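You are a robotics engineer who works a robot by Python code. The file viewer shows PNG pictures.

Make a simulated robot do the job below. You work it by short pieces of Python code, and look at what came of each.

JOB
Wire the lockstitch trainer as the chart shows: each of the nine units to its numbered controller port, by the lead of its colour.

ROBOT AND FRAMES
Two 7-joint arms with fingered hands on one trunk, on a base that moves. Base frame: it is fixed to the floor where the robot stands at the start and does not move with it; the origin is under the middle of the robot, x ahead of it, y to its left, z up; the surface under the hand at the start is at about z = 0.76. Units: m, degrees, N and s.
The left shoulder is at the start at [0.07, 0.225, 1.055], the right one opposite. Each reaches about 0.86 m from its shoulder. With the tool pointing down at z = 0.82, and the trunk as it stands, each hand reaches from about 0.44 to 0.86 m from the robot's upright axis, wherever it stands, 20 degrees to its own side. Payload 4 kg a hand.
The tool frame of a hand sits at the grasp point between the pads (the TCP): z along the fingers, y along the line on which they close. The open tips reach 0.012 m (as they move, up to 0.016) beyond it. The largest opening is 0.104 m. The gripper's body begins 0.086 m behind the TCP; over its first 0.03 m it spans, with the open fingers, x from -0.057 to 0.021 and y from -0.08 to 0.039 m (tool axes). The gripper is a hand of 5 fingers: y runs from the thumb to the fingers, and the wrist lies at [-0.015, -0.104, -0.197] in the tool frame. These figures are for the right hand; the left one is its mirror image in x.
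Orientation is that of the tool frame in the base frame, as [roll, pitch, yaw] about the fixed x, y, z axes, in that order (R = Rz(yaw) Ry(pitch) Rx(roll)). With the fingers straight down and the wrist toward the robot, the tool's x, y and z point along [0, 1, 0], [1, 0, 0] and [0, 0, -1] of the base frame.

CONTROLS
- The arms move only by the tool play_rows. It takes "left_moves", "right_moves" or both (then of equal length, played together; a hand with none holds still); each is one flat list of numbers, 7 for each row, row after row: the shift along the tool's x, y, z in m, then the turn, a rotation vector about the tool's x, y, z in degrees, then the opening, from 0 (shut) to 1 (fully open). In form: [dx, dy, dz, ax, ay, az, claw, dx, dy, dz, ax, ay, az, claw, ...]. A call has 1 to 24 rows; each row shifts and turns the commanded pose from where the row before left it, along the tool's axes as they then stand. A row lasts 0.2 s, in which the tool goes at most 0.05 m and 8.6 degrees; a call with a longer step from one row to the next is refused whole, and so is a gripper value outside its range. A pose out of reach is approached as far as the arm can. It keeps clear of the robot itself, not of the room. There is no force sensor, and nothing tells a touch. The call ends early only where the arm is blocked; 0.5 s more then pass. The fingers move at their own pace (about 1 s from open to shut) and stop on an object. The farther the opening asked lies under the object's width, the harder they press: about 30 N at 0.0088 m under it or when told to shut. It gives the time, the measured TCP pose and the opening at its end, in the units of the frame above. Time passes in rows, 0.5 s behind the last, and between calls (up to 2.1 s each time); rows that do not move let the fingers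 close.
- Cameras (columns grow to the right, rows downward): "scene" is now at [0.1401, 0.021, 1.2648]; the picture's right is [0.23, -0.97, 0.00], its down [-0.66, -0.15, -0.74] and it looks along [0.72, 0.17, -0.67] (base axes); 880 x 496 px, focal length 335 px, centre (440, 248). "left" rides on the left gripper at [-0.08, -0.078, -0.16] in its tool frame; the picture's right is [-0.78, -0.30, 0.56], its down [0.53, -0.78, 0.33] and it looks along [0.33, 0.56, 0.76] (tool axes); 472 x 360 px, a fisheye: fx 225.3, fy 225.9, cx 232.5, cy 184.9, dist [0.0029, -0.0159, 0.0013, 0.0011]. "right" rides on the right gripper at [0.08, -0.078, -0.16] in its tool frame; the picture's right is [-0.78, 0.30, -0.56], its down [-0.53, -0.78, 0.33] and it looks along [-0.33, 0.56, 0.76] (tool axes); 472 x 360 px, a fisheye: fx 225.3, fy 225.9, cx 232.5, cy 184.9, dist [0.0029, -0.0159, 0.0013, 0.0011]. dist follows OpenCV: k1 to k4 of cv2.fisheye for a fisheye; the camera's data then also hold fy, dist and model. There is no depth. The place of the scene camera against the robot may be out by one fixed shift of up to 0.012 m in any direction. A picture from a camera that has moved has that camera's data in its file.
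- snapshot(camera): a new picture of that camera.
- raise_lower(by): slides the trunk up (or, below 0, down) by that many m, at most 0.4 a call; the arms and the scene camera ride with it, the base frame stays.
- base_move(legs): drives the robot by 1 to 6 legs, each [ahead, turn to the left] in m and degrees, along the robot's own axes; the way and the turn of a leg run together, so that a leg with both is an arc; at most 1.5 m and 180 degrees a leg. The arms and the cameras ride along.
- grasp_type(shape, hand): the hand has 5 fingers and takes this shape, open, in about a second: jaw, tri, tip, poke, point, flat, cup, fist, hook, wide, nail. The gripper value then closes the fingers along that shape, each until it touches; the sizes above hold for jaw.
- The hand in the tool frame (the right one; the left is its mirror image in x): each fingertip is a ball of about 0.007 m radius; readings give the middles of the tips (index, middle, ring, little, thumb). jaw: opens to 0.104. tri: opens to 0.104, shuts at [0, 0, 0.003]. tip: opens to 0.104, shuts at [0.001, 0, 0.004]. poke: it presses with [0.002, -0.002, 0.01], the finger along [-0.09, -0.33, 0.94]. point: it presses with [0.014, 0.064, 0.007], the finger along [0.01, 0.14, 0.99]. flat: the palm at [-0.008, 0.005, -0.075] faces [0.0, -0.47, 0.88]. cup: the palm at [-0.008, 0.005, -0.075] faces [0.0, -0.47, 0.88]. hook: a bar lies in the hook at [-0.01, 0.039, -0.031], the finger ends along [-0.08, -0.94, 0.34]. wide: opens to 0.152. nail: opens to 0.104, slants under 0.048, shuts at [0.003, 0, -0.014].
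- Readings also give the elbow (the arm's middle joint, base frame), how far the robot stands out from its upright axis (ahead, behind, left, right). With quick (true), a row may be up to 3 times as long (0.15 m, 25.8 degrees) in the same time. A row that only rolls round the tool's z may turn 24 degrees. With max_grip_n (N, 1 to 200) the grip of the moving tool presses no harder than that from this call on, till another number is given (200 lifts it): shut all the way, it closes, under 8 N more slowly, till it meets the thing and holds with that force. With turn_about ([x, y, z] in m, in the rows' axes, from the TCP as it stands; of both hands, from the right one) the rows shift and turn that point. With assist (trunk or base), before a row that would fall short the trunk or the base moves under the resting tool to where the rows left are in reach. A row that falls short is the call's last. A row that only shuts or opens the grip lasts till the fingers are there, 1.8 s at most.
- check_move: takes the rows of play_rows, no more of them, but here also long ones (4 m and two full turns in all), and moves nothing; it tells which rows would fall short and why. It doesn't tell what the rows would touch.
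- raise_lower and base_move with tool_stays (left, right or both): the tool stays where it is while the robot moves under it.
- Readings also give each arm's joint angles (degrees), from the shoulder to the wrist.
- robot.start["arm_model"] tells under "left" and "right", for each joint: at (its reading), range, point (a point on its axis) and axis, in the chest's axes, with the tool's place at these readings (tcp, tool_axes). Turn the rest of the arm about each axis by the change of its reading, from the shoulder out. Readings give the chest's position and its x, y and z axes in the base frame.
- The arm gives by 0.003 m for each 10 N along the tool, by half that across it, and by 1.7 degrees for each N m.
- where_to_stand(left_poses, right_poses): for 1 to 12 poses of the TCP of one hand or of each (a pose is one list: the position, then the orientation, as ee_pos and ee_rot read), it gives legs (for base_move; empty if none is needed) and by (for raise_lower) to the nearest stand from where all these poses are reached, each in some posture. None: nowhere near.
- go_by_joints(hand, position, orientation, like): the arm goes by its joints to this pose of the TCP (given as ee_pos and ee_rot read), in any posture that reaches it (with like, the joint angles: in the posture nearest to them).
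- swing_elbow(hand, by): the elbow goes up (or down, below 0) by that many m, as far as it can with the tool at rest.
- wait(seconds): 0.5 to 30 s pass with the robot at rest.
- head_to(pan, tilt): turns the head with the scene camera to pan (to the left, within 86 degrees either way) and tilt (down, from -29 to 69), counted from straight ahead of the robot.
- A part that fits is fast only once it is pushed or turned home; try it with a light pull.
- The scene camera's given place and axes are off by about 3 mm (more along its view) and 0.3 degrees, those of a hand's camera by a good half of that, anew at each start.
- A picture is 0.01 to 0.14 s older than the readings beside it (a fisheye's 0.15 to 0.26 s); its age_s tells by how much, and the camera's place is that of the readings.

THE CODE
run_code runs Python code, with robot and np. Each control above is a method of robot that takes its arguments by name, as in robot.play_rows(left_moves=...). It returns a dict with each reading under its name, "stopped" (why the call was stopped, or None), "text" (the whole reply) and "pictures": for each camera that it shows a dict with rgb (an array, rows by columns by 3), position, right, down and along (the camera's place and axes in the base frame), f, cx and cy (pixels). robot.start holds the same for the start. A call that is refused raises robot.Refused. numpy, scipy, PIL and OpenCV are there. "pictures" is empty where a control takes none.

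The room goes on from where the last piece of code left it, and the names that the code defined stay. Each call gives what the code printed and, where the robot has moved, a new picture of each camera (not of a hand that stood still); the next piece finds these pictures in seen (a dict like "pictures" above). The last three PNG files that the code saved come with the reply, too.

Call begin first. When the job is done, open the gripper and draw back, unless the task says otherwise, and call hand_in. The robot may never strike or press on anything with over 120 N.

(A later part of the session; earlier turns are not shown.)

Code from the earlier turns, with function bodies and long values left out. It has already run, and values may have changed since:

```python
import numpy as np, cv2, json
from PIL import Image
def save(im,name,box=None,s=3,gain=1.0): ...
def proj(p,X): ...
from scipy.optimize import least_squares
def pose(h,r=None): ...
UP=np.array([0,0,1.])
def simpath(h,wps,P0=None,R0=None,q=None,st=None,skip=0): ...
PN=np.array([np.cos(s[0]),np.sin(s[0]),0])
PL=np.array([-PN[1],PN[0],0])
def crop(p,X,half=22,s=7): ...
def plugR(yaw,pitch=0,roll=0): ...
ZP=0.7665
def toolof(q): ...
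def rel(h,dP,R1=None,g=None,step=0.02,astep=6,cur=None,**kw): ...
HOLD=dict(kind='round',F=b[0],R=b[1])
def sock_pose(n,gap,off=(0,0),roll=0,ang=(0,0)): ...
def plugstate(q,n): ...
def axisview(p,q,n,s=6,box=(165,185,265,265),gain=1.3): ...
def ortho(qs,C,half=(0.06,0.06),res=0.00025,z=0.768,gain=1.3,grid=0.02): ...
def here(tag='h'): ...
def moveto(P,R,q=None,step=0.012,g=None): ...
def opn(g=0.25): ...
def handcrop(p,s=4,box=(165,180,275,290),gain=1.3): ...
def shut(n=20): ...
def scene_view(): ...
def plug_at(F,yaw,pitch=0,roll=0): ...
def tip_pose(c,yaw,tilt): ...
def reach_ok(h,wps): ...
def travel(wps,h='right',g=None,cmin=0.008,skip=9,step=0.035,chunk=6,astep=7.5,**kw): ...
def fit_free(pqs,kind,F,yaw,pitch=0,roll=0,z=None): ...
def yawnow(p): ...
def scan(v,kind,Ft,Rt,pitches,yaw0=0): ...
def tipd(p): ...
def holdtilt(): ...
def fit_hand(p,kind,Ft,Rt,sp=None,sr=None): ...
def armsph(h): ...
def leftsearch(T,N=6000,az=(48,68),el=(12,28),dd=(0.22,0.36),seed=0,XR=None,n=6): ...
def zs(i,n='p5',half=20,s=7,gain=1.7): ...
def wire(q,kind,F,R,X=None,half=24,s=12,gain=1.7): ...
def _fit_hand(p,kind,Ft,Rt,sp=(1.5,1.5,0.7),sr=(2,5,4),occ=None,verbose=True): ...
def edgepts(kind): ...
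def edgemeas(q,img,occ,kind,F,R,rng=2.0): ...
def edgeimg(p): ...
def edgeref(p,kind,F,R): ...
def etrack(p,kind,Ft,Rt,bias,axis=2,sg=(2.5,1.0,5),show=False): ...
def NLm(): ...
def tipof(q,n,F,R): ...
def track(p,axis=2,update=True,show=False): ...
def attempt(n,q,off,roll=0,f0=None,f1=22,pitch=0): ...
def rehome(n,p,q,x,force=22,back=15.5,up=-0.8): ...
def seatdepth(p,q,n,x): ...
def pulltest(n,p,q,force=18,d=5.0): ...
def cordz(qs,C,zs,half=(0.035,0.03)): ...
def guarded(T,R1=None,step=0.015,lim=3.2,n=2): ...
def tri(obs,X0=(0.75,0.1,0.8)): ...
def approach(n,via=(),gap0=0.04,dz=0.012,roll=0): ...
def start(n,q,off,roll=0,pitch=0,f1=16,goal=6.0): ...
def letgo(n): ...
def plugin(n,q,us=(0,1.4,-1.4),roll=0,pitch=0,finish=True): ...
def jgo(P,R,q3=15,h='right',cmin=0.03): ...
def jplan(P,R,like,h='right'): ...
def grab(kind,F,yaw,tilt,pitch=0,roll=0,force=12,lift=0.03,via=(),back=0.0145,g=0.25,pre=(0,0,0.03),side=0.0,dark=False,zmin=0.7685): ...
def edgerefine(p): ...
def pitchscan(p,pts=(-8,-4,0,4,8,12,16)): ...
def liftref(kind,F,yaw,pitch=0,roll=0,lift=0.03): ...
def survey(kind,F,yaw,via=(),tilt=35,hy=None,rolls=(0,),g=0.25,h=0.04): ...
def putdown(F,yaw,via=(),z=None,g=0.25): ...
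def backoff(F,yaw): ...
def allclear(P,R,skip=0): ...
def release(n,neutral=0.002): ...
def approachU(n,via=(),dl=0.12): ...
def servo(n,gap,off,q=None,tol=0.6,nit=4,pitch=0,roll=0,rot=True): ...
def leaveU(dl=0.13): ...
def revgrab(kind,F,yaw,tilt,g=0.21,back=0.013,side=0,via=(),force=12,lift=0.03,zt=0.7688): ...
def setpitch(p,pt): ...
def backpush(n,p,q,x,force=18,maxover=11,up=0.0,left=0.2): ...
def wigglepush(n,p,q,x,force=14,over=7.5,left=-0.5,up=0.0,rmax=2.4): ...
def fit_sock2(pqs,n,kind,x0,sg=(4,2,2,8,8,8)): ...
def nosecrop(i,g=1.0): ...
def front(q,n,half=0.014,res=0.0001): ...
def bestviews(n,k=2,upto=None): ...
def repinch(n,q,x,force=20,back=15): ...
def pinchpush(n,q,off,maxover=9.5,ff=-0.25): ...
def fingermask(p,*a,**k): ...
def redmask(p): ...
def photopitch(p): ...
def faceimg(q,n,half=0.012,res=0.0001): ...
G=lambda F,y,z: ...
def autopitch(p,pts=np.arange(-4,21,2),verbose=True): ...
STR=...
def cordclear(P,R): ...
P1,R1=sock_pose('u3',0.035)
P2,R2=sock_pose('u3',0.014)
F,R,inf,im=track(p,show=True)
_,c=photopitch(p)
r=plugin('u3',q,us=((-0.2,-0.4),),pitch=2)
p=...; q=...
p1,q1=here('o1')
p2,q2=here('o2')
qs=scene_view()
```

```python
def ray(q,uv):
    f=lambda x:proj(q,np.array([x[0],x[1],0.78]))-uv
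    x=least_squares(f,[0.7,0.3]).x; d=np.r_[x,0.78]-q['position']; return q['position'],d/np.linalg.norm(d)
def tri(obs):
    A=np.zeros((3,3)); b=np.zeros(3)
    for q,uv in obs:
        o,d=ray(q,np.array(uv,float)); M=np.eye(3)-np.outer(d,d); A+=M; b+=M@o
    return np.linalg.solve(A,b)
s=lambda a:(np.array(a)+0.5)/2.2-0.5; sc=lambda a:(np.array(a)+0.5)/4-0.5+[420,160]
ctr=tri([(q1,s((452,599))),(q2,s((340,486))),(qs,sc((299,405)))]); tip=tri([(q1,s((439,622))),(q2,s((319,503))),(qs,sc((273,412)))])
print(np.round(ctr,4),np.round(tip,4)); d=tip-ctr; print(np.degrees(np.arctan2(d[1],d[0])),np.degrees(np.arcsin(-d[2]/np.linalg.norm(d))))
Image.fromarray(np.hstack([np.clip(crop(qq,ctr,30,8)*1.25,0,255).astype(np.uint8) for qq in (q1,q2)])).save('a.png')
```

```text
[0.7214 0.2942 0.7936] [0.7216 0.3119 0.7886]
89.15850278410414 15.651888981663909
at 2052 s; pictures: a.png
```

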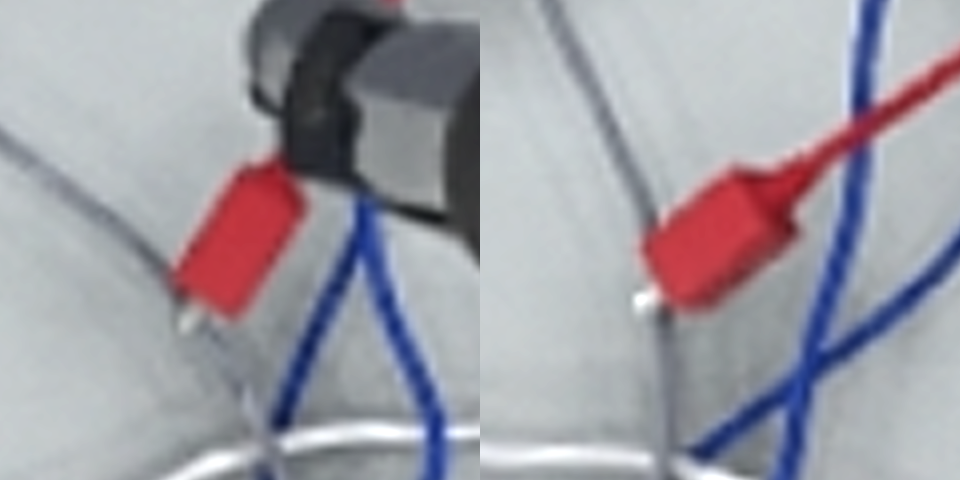

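```python
def curve3(qa,pa,qb,pb):
    """points pa in view a, polyline pb in view b -> 3D"""
    pb=np.array(pb,float); PB=np.vstack([np.linspace(a,b,30) for a,b in zip(pb[:-1],pb[1:])]); out=[]
    for u in pa:
        o,d=ray(qa,np.array(u,float)); X=o+np.linspace(0.08,0.45,400)[:,None]*d; X=X[(X[:,2]>0.76)&(X[:,2]<0.94)]; U=proj(qb,X); D=np.linalg.norm(U[:,None]-PB[None],axis=-1).min(1); out.append(np.r_[X[D.argmin()],D.min()])
    return np.array(out)
b2=[s(u) for u in [(392,185),(398,240),(393,330),(385,410),(377,470),(366,530),(352,565),(325,585)]]
bs=[sc(u) for u in [(450,140),(452,170),(440,225),(410,285),(380,345),(345,400),(315,445),(290,470),(255,477)]]
B=curve3(q2,b2,qs,bs); print(np.round(B,3))
b1=[s(u) for u in [(385,298),(412,318),(428,360),(447,440),(462,510),(480,590),(500,640),(503,675),(480,690)]]
B1=curve3(q2,b2,q1,b1); print(np.round(B1,3))
STR['blue']=B[:,:3].tolist()
for yw_ in (60,75,89,105,120):
    for t in (0,10,20,35):
        P,R=tip_pose(ctr+[0,0.002,0.001],yw_,t); print(yw_,t,cordclear(P,R)['blue'],allclear(P,R,9))
```

```text
[[0.848 0.169 0.903 1.123]
 [0.779 0.2   0.908 0.085]
 [0.752 0.223 0.868 0.236]
 [0.721 0.249 0.843 0.044]
 [0.709 0.269 0.809 0.069]
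 [0.689 0.294 0.785 0.019]
 [0.652 0.311 0.84  0.014]
 [0.669 0.335 0.792 0.043]]
[[0.826 0.179 0.917 0.105]
 [0.789 0.195 0.9   0.194]
 [0.764 0.218 0.855 0.312]
 [0.739 0.244 0.818 0.036]
 [0.718 0.267 0.793 0.458]
 [0.689 0.294 0.784 0.284]
 [0.673 0.314 0.787 0.059]
 [0.674 0.336 0.781 0.068]]
60 0 (-0.001, 8) {}
60 10 (0.001, 7) {}
60 20 (0.005, 7) {}
60 35 (-0.006, 3) {'table': (0.058, 9)}
75 0 (-0.001, 8) {}
75 10 (0.001, 9) {}
75 20 (0.001, 9) {}
75 35 (0.0, 3) {'table': (0.058, 9)}
89 0 (0.005, 1) {}
89 10 (-0.005, 9) {}
89 20 (-0.01, 9) {}
89 35 (-0.008, 10) {'table': (0.058, 9)}
105 0 (0.002, 1) {}
105 10 (-0.001, 9) {}
105 20 (-0.009, 9) {}
105 35 (-0.023, 10) {'table': (0.058, 9)}
120 0 (0.001, 1) {}
120 10 (0.001, 1) {}
120 20 (-0.008, 10) {}
120 35 (-0.034, 10) {'table': (0.058, 9)}
at 2052 s; pictures: none, as the robot has not moved
```

```python
travel([tip_pose((0.57,0.12,0.90),35,30),tip_pose((0.55,0.05,0.87),50,30)]); p3,q3=here('o3')
save(p3['rgb'],'a.png',(40,0,360,280),3.8,1.2)
Image.fromarray(ortho([q3],(0.72,0.10),(0.16,0.24),0.0004,grid=0.05,gain=1.1,z=0.764)).save('b.png')
```

```text
travel err [-1.2  0.8 -2.6] q [-67, 15, 54, 96, 78, -20, 24] clear (0.117, 'chart', 9)
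at 2055 s; pictures: scene, right, a.png, b.png
```

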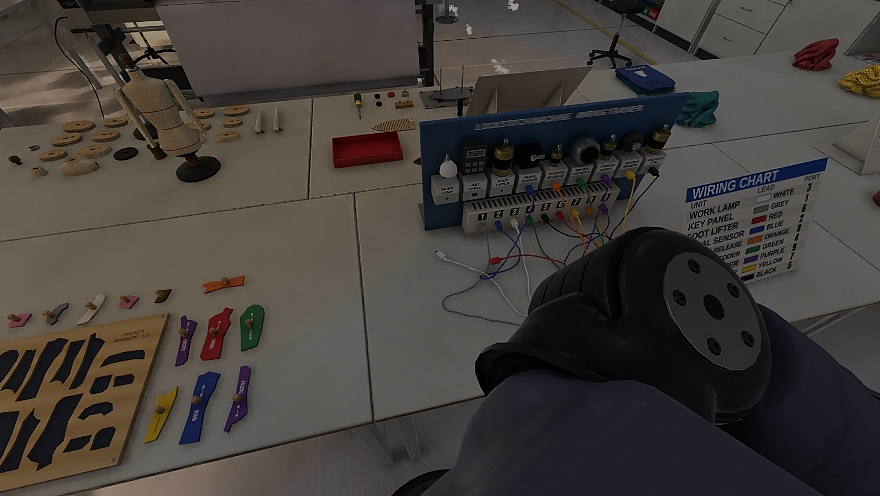

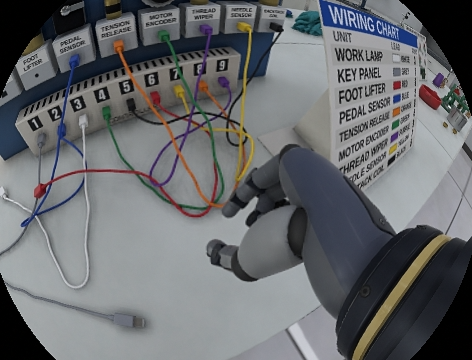

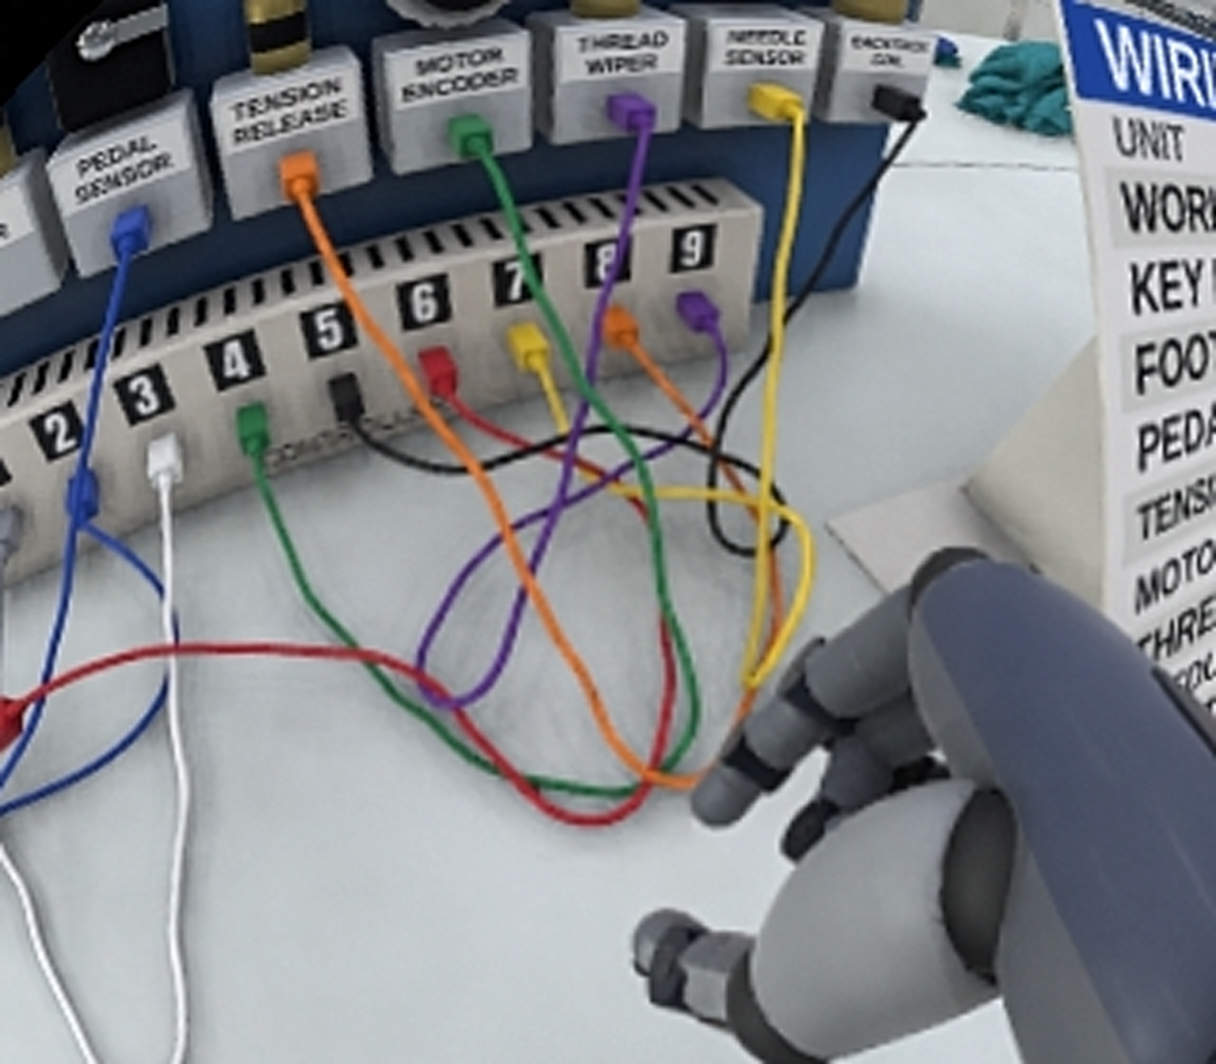

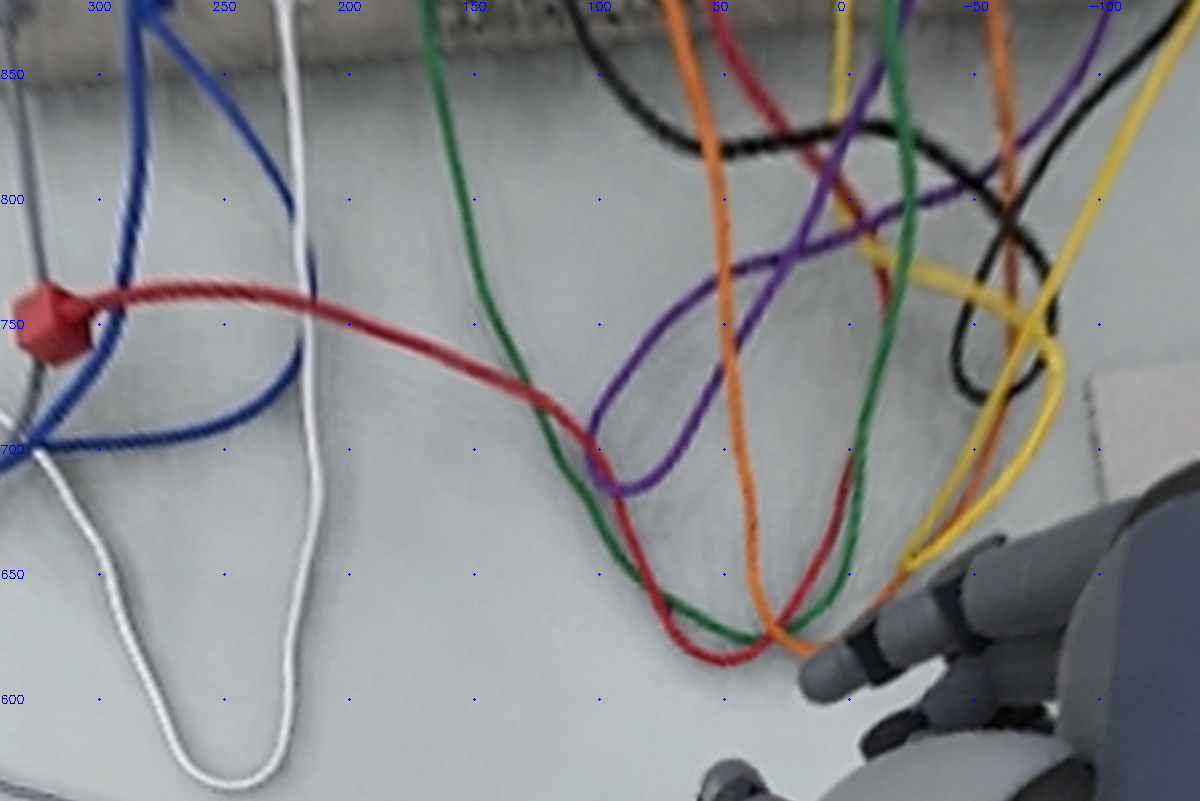

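```python
travel([tip_pose((0.60,0.16,0.90),60,20),tip_pose((0.69,0.27,0.875),80,5)],g=0.28); p1,q1=here('s1')
travel([tip_pose((0.715,0.285,0.84),85,3)]); p2,q2=here('s2'); pqs=[(p1,q1),(p2,q2)]
best=[]
for ro in (-60,-30,0,30,60,90):
    x,ims=fit_free(pqs,'round',(0.7215,0.305),89,15,ro,z=0.790); best.append((x,ims))
Image.fromarray(np.vstack([np.hstack([np.hstack(b[1]) for b in best[:3]]),np.hstack([np.hstack(b[1]) for b in best[3:]])])).save('a.png')
```

```text
travel err [-1.4  1.9  3.9] q [-35, 31, 39, 110, 26, -61, 38] clear (0.133, 'units', 10)
 travel err [ 1.8 -0.1 -2.2] q [-29, 34, 32, 100, 26, -54, 34] clear (0.101, 'units', 10)
 free fit [722.9 306.2 788.5  83.8  24.1 -95.6] sd [0.2 0.2 0.6 0.4 0.9 0.7] rms 1.74
 free fit [721.4 308.1 792.4  87.8  13.2 -23.5] sd [0.2 0.2 0.4 0.3 0.5 0.4] rms 1.77
 free fit [723.  306.  787.5  84.3  23.  -11.3] sd [0.2 0.1 0.5 0.4 1.  0.8] rms 1.64
 free fit [722.1 307.6 791.4  87.5  14.3  55. ] sd [0.2 0.2 0.4 0.3 0.7 0.6] rms 1.81
 free fit [721.6 308.  792.6  87.9  13.6  55.7] sd [0.2 0.2 0.5 0.3 0.7 0.5] rms 1.8
 free fit [722.4 306.3 788.7  84.8  22.5  84.5] sd [0.2 0.2 0.4 0.4 0.8 0.6] rms 1.7
at 2059 s; pictures: scene, right, a.png
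```

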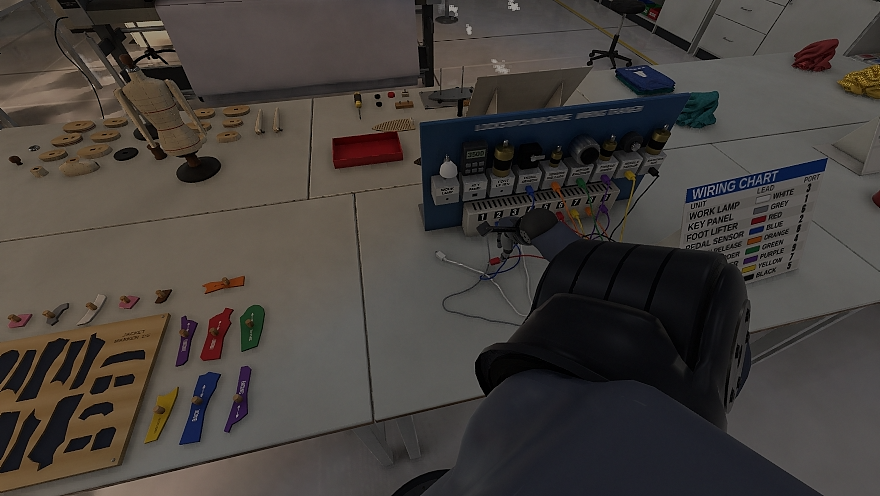

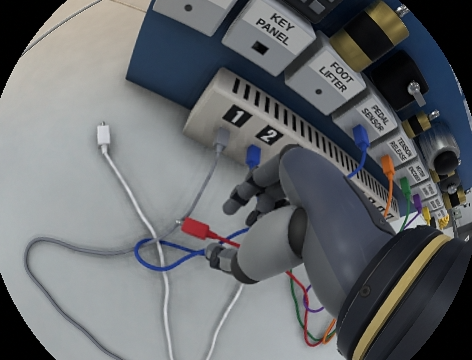

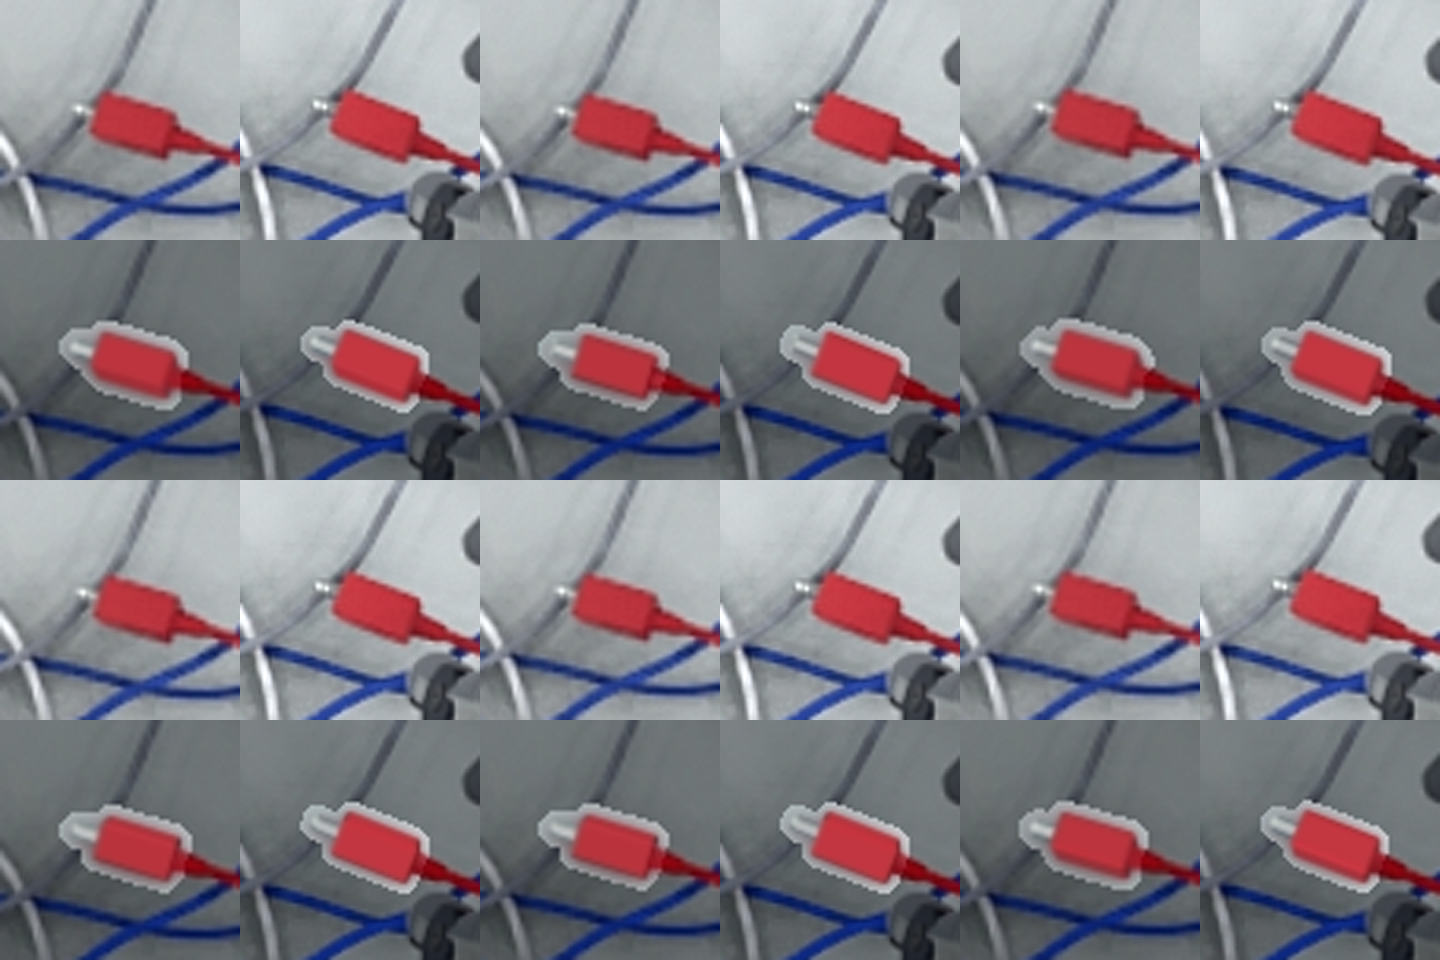

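```python
C=np.array([0.7214,0.2955,0.7935]); P,R=tip_pose(C+[0,0,0.0],85,5)
opn(0.25); travel([(P+UP*0.018,R)],step=0.012); p,q=here('a'); i0=handcrop(p,4)
cur=toolof(q); e=P-cur[0]; print(np.round(e*1000,1))
moveto(P,R,q,0.006); p,q=here('down'); print(np.round((toolof(q)[0]-P)*1000,1))
x,ims=fit_free([(p,q)],'round',(0.7225,0.307),85,20,-15,z=0.789)
Image.fromarray(np.hstack([i0,handcrop(p,4)])).save('a.png'); Image.fromarray(ims[0]).save('b.png')
qs=scene_view(); save(qs['rgb'],'c.png',(460,210,560,290),8,1.6)
```

```text
travel err [-1.8 -1.6 -0.3] q [-26, 33, 29, 95, 24, -50, 33] clear (0.099, 'units', 10)
[  0.9   1.  -18.2]
[-0.8 -0.1  0.6]
 free fit [723.6 304.  785.2  83.1  26.2 -13.4] sd [0.2 0.2 0.5 0.5 0.9 1. ] rms 1.77
 loc sc n 20 shift [-0.3  0.1 -0.8] [-0.01 -0.03 -0.  ] sd [1.66 1.39 1.58] res 0.06
at 2063 s; pictures: scene, right, a.png, b.png, c.png
```

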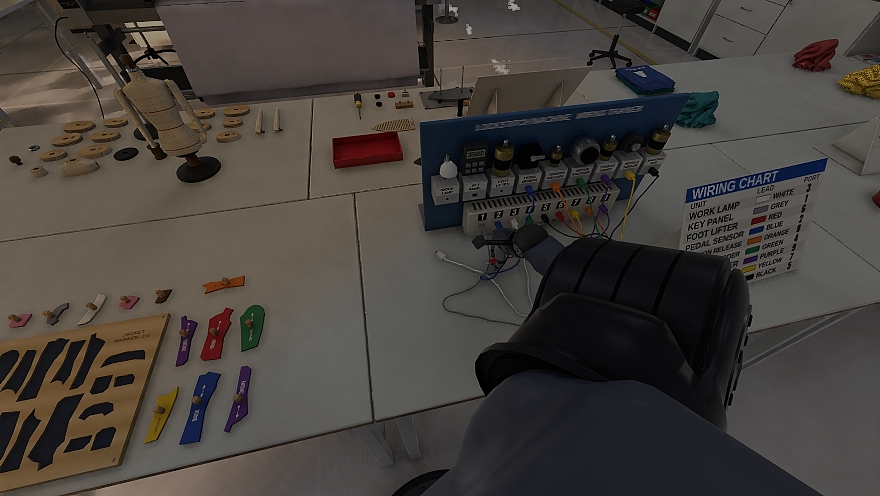

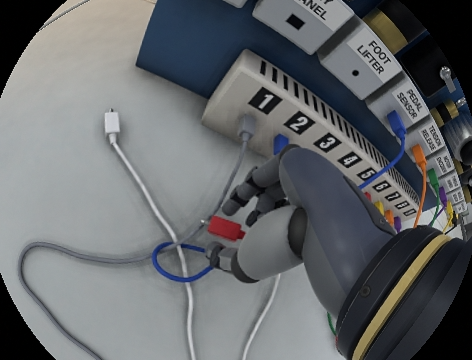

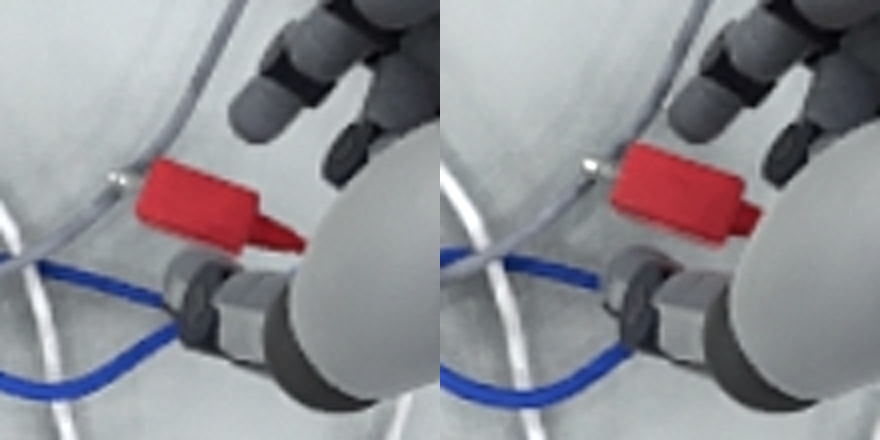

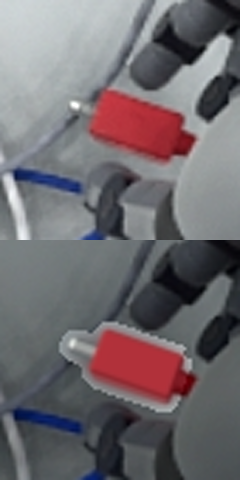

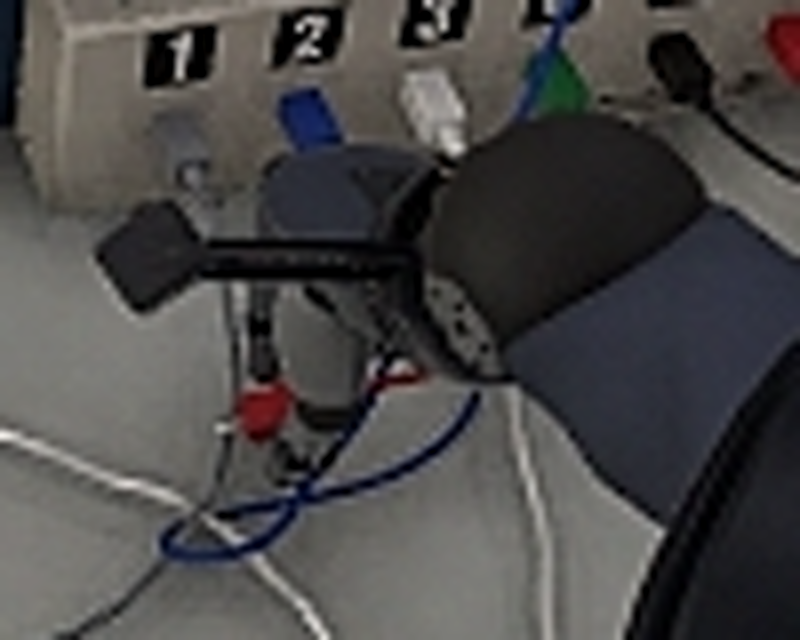

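```python
C=x[:3]/1000-plugR(*x[3:])[:,0]*0.013; P,R=tip_pose(C+[0,0,-0.0003],85,5); moveto(P,R,q); shut(12)
p,q=here('closed'); i0=handcrop(p,4); Pt,Rt=toolof(q); t=np.array(p['tips']); cc=Pt+Rt@t[[0,4]].mean(0)
Rp=plugR(85,24,0); HOLD.update(kind='round',F=Rt.T@(cc+Rp[:,0]*0.013-Pt),R=Rt.T@Rp,dark=False)
rel('right',UP*0.04,step=0.01); p,q=here('lift')
c=_fit_hand(p,'round',HOLD['F'],HOLD['R'],(3,1.0,1.5),(10,12,8)); HOLD.update(F=c[0],R=c[1]); print(holdtilt())
Image.fromarray(np.hstack([i0,handcrop(p,4)])).save('a.png'); Image.fromarray(c[2]).save('b.png')
```

```text
shut w 0.0095 tips [0.0025 0.0093 0.0037] [ 0.0001 -0.0139  0.0028]
 in hand d [ 0.5 -1.6 -0.4 -1.   0.   2.5] sd [0.1 0.3 0.6 1.5 1.  0.4] rms 2.43
29.218111454453723
at 2068 s; pictures: scene, right, a.png, b.png
```

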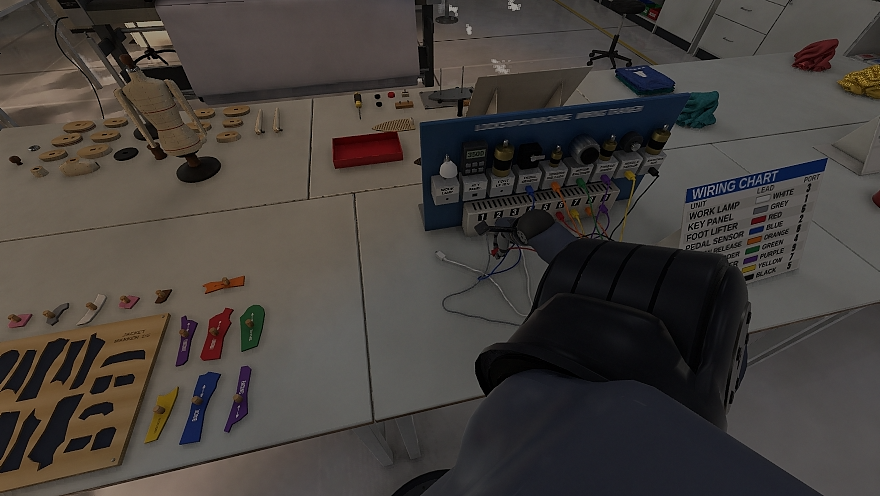

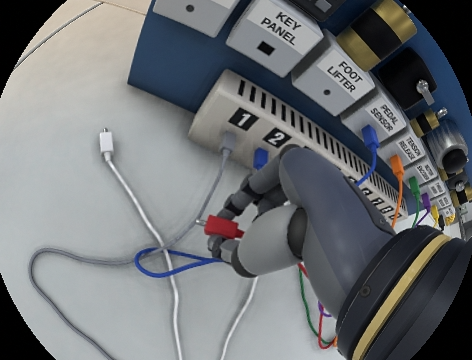

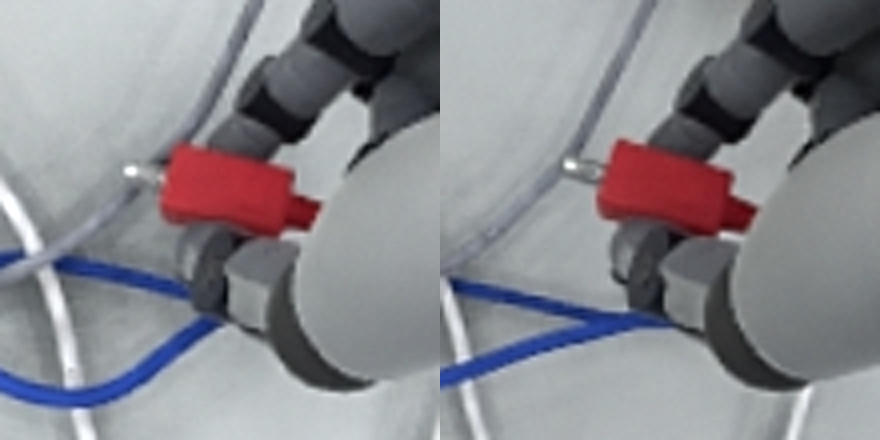

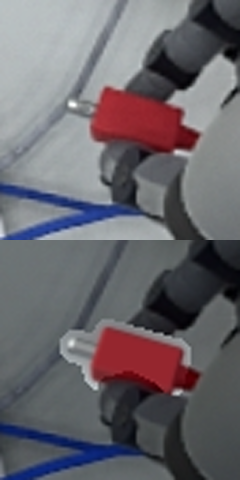

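```python
w=[plug_at((0.66,0.30,0.84),100,12),plug_at((0.57,0.305,0.82),120,3),plug_at((0.50,0.32,0.80),128)]
print(simpath('right',w+[plug_at((0.495,0.315,0.768),128)],skip=9))
travel(w,step=0.015,chunk=6); p,q=here('c'); c=_fit_hand(p,'round',HOLD['F'],HOLD['R'],(3,1.0,1.0),(10,12,8)); HOLD.update(F=c[0],R=c[1]); print(holdtilt())
r=putdown((0.498,0.315),128,z=0.768,g=0.23)
travel([tip_pose((0.53,0.22,0.87),80,30),tip_pose((0.54,0.10,0.88),50,30)]); p3,q3=here('o3')
save(p3['rgb'],'a.png',(0,0,360,360),3,1.2)
Image.fromarray(ortho([q3],(0.66,0.14),(0.22,0.26),0.0005,grid=0.05,gain=1.1,z=0.764)).save('c.png')
```

```text
{'ok': np.True_, 'margin': 18, 'jump': 14, 'clear': (0.038, 'table', 9), 'q': array([-45.,  21.,  37.,  90.,  94., -56., -47.])}
 travel err [-0.   0.1 -2.7] q [-52, 28, 34, 96, 100, -48, -43] clear (0.068, 'table', 9)
 in hand d [-0.5 -2.1 -1.9  6.8 -0.3 -4. ] sd [0.1 0.2 0.5 1.3 0.7 0.4] rms 2.57
29.046348091392336
 travel err [-1.6 -0.2 -0.2] q [-48, 24, 35, 88, 106, -54, -60] clear (0.049, 'table', 9)
 travel err [ 1.2 -0.4 -0.6] q [-55, 3, 64, 106, 62, -35, 26] clear (0.131, 'table', 9)
at 2084 s; pictures: scene, right, b.png, a.png, c.png
```

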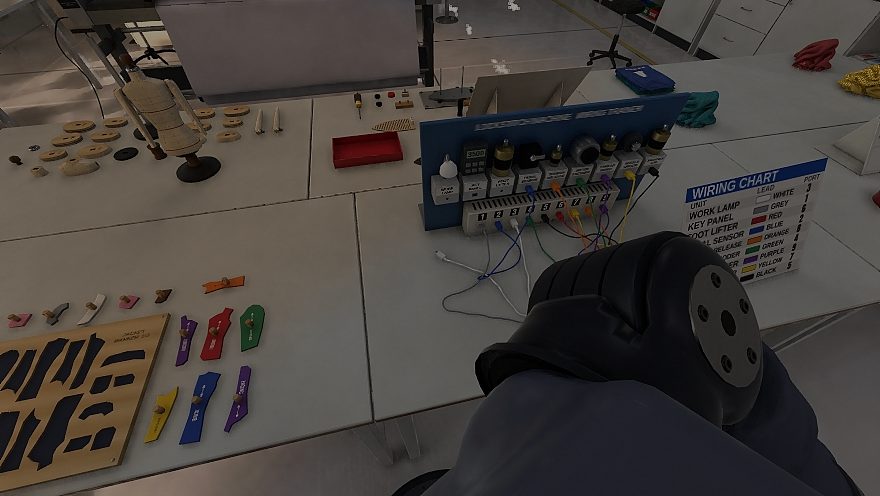

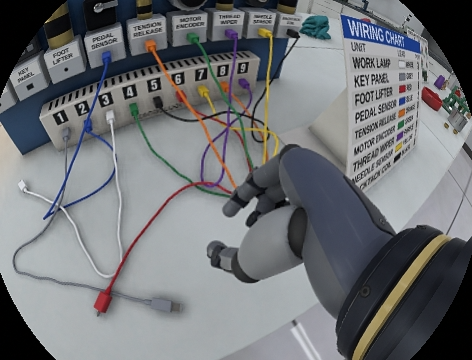

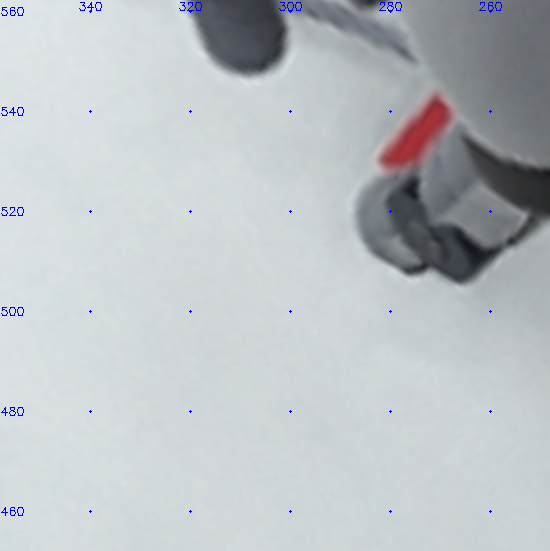

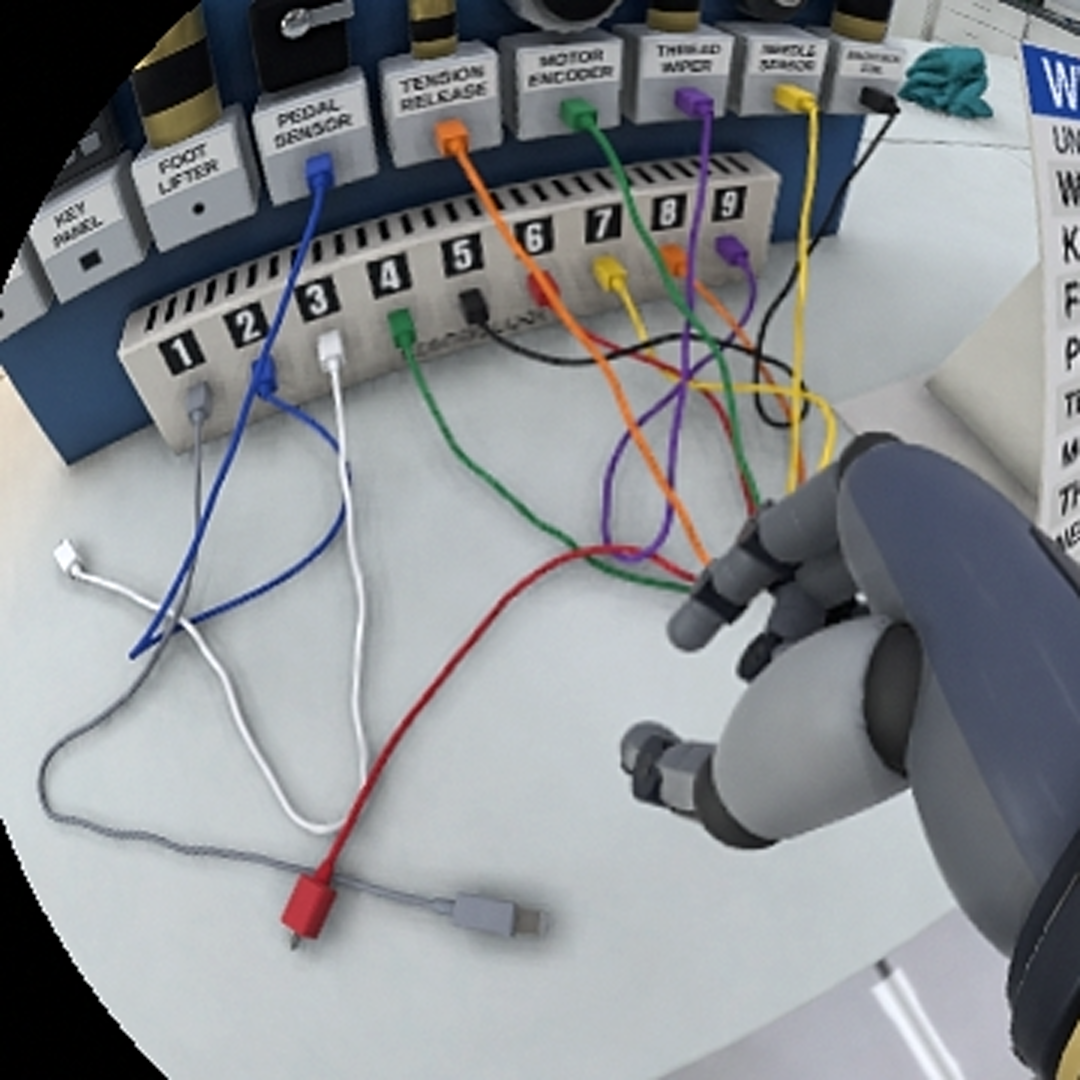

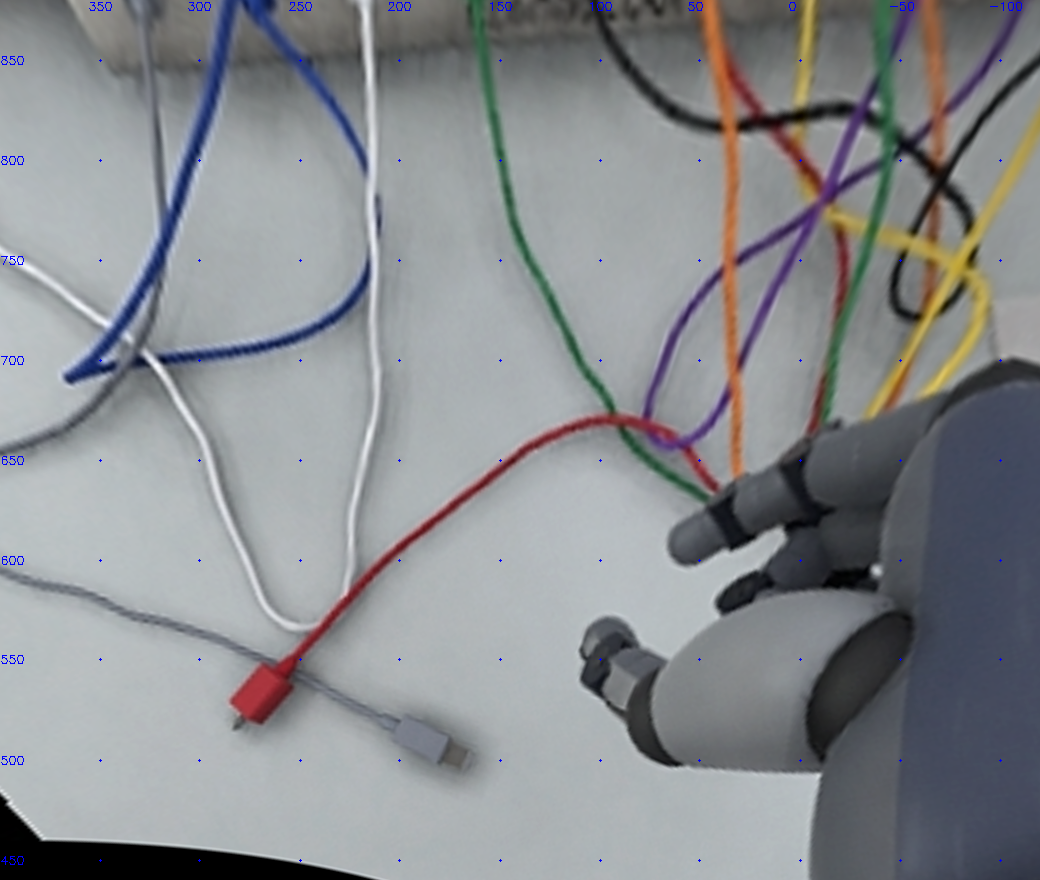

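```python
F0=(0.526,0.275)
pqs=survey('round',F0,140,hy=125,tilt=33,via=[tip_pose((0.55,0.18,0.86),95,33)])
x,ims=fit_free(pqs,'round',F0,140); x2,_=fit_free(pqs,'side',F0,140,z=0.7675); Image.fromarray(np.hstack(ims)).save('c.png')
```

```text
travel err [-0.4 -2.   1.4] q [-45, 27, 52, 77, 103, -74, -54] clear (0.089, 'table', 9)
 travel err [ 0.5  1.7 -0.9] q [-40, 28, 47, 76, 100, -70, -51] clear (0.072, 'table', 9)
 free fit [523.  275.2 768.4 137.8   1.9   5.7] sd [0.1 0.2 0.4 0.4 0.8 0.9] rms 1.49
 free fit [523.2 275.  768.6 138.4   0.5   4.1] sd [0.1 0.2 0.4 0.4 0.8 0.7] rms 1.75
at 2089 s; pictures: scene, right, b.png, c.png
```

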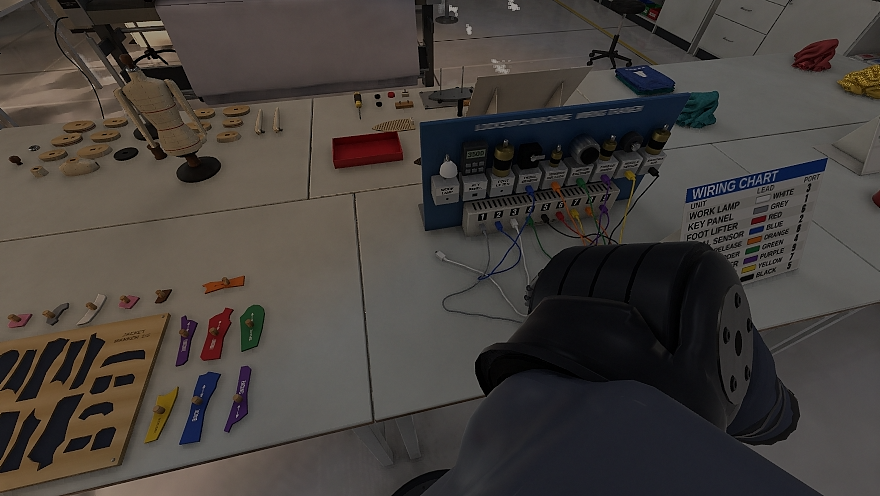

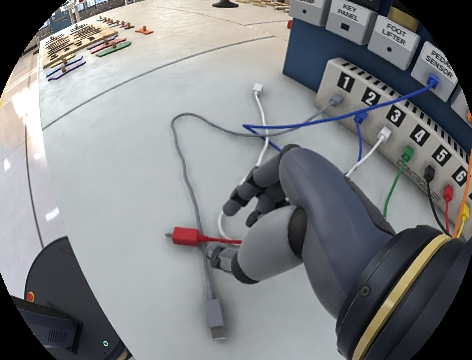

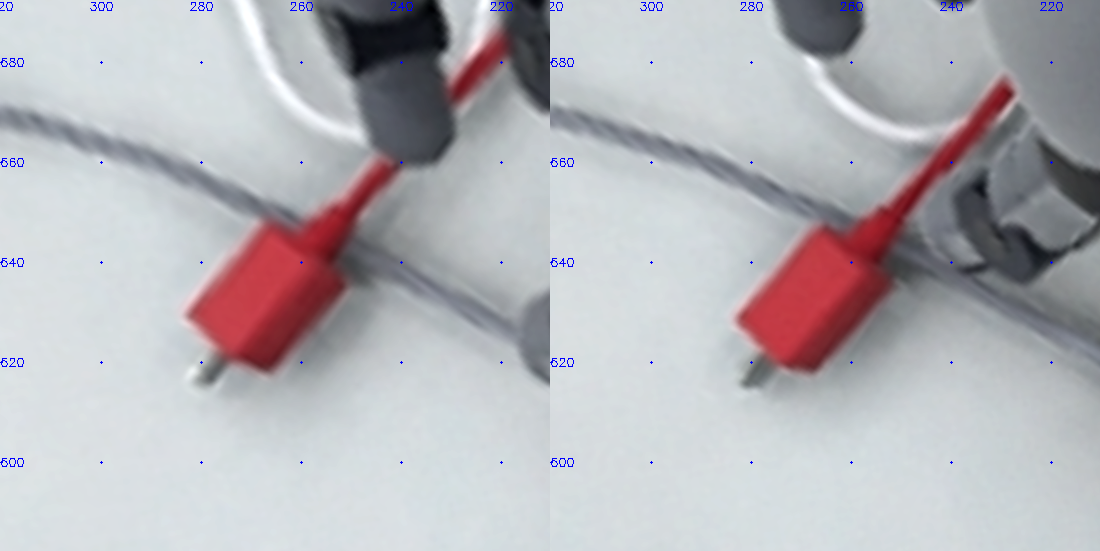

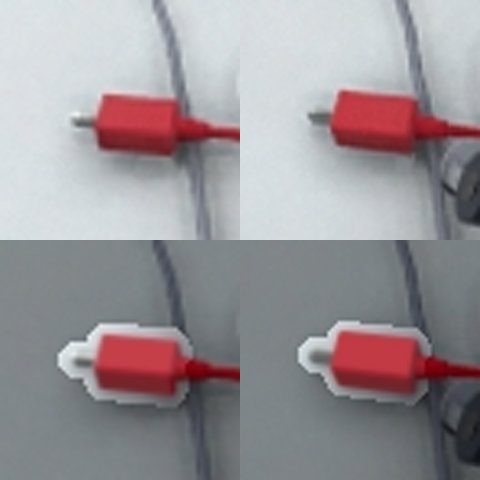

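```python
r=grab('round',np.r_[x[:2]/1000,ZP],x[3],38,g=0.23,back=0.0155,force=14)
if r:
    p,q=r; autopitch(p)
    w=[plug_at((0.58,0.30,0.84),120,-10),plug_at((0.66,0.33,0.88),100,-15),plug_at((0.70,0.355,0.88),88,-12)]
    print(simpath('right',w,skip=9),reach_ok('right',w))
    travel(w,step=0.02,chunk=8); p,q=here('c'); F,R,inf,im=track(p,show=True); print(inf); autopitch(p)
    qs=scene_view(); save(qs['rgb'],'c.png',(420,160,700,340),4,1.5)
```

```text
travel err [-0.1  0.1  1.1] q [-35, 31, 40, 69, 101, -79, -60] clear (0.045, 'table', 9)
 refit [522.4 275.1 138.7] rms 1.88
 off [ 0.3 -1.   0.8]
 shut w 0.0134 tips [0.0012 0.0131 0.0031] [ 0.0022 -0.0136  0.0019]
 refit [523.1 275.1 138.7] rms 2.23
 tips rel. plug [[-15.5, -12.8, 2.9], [-15.6, 13.1, 4.5]]
 in hand d [ 0.  -0.2 -0.1  0.5  0.3  1.7] sd [0.1 0.1 0.1 0.5 0.3 0.3] rms 2.44
 edge refine [-0.3  0.2 -0.8] 0.2
 bias [-0.4 -0.3 -0.3 -0.3 -0. ]
 hold F [11.1 -0.1 14.7] tilt 38.6
 autopitch -0.1 rms 0.17 yaw -0.4 skew 0.5 | 0.26 0.19 0.17 0.20 0.26 0.31 0.38 0.46 0.54 0.58 0.65 0.73 0.78
{'ok': np.True_, 'margin': 31, 'jump': 9, 'clear': (0.066, 'table', 9), 'q': array([-23.,  19.,  51.,  89.,  82., -53.,  -3.])} (True, 'every row is in reach\nright ')
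 travel err [-0.8 -0.3  1.1] q [-31, 26, 43, 90, 92, -42, -2] clear (0.108, 'table', 9)
{'slip': [0.4, -0.1], 'pitchup': np.float64(0.0), 'yaw': np.float64(-3.3), 'rms': 0.22, 'n': 26, 'skew': 0.8}
 autopitch 2.8 rms 0.19 yaw -2.1 skew 0.8 | 0.40 0.29 0.22 0.19 0.19 0.23 0.30 0.37 0.45 0.53 0.60 0.68 0.77
 loc sc n 21 shift [-0.2  0.2 -0.6] [-0.01 -0.02 -0.01] sd [1.65 1.39 1.57] res 0.05
at 2099 s; pictures: scene, right, b.png, a.png, c.png
```

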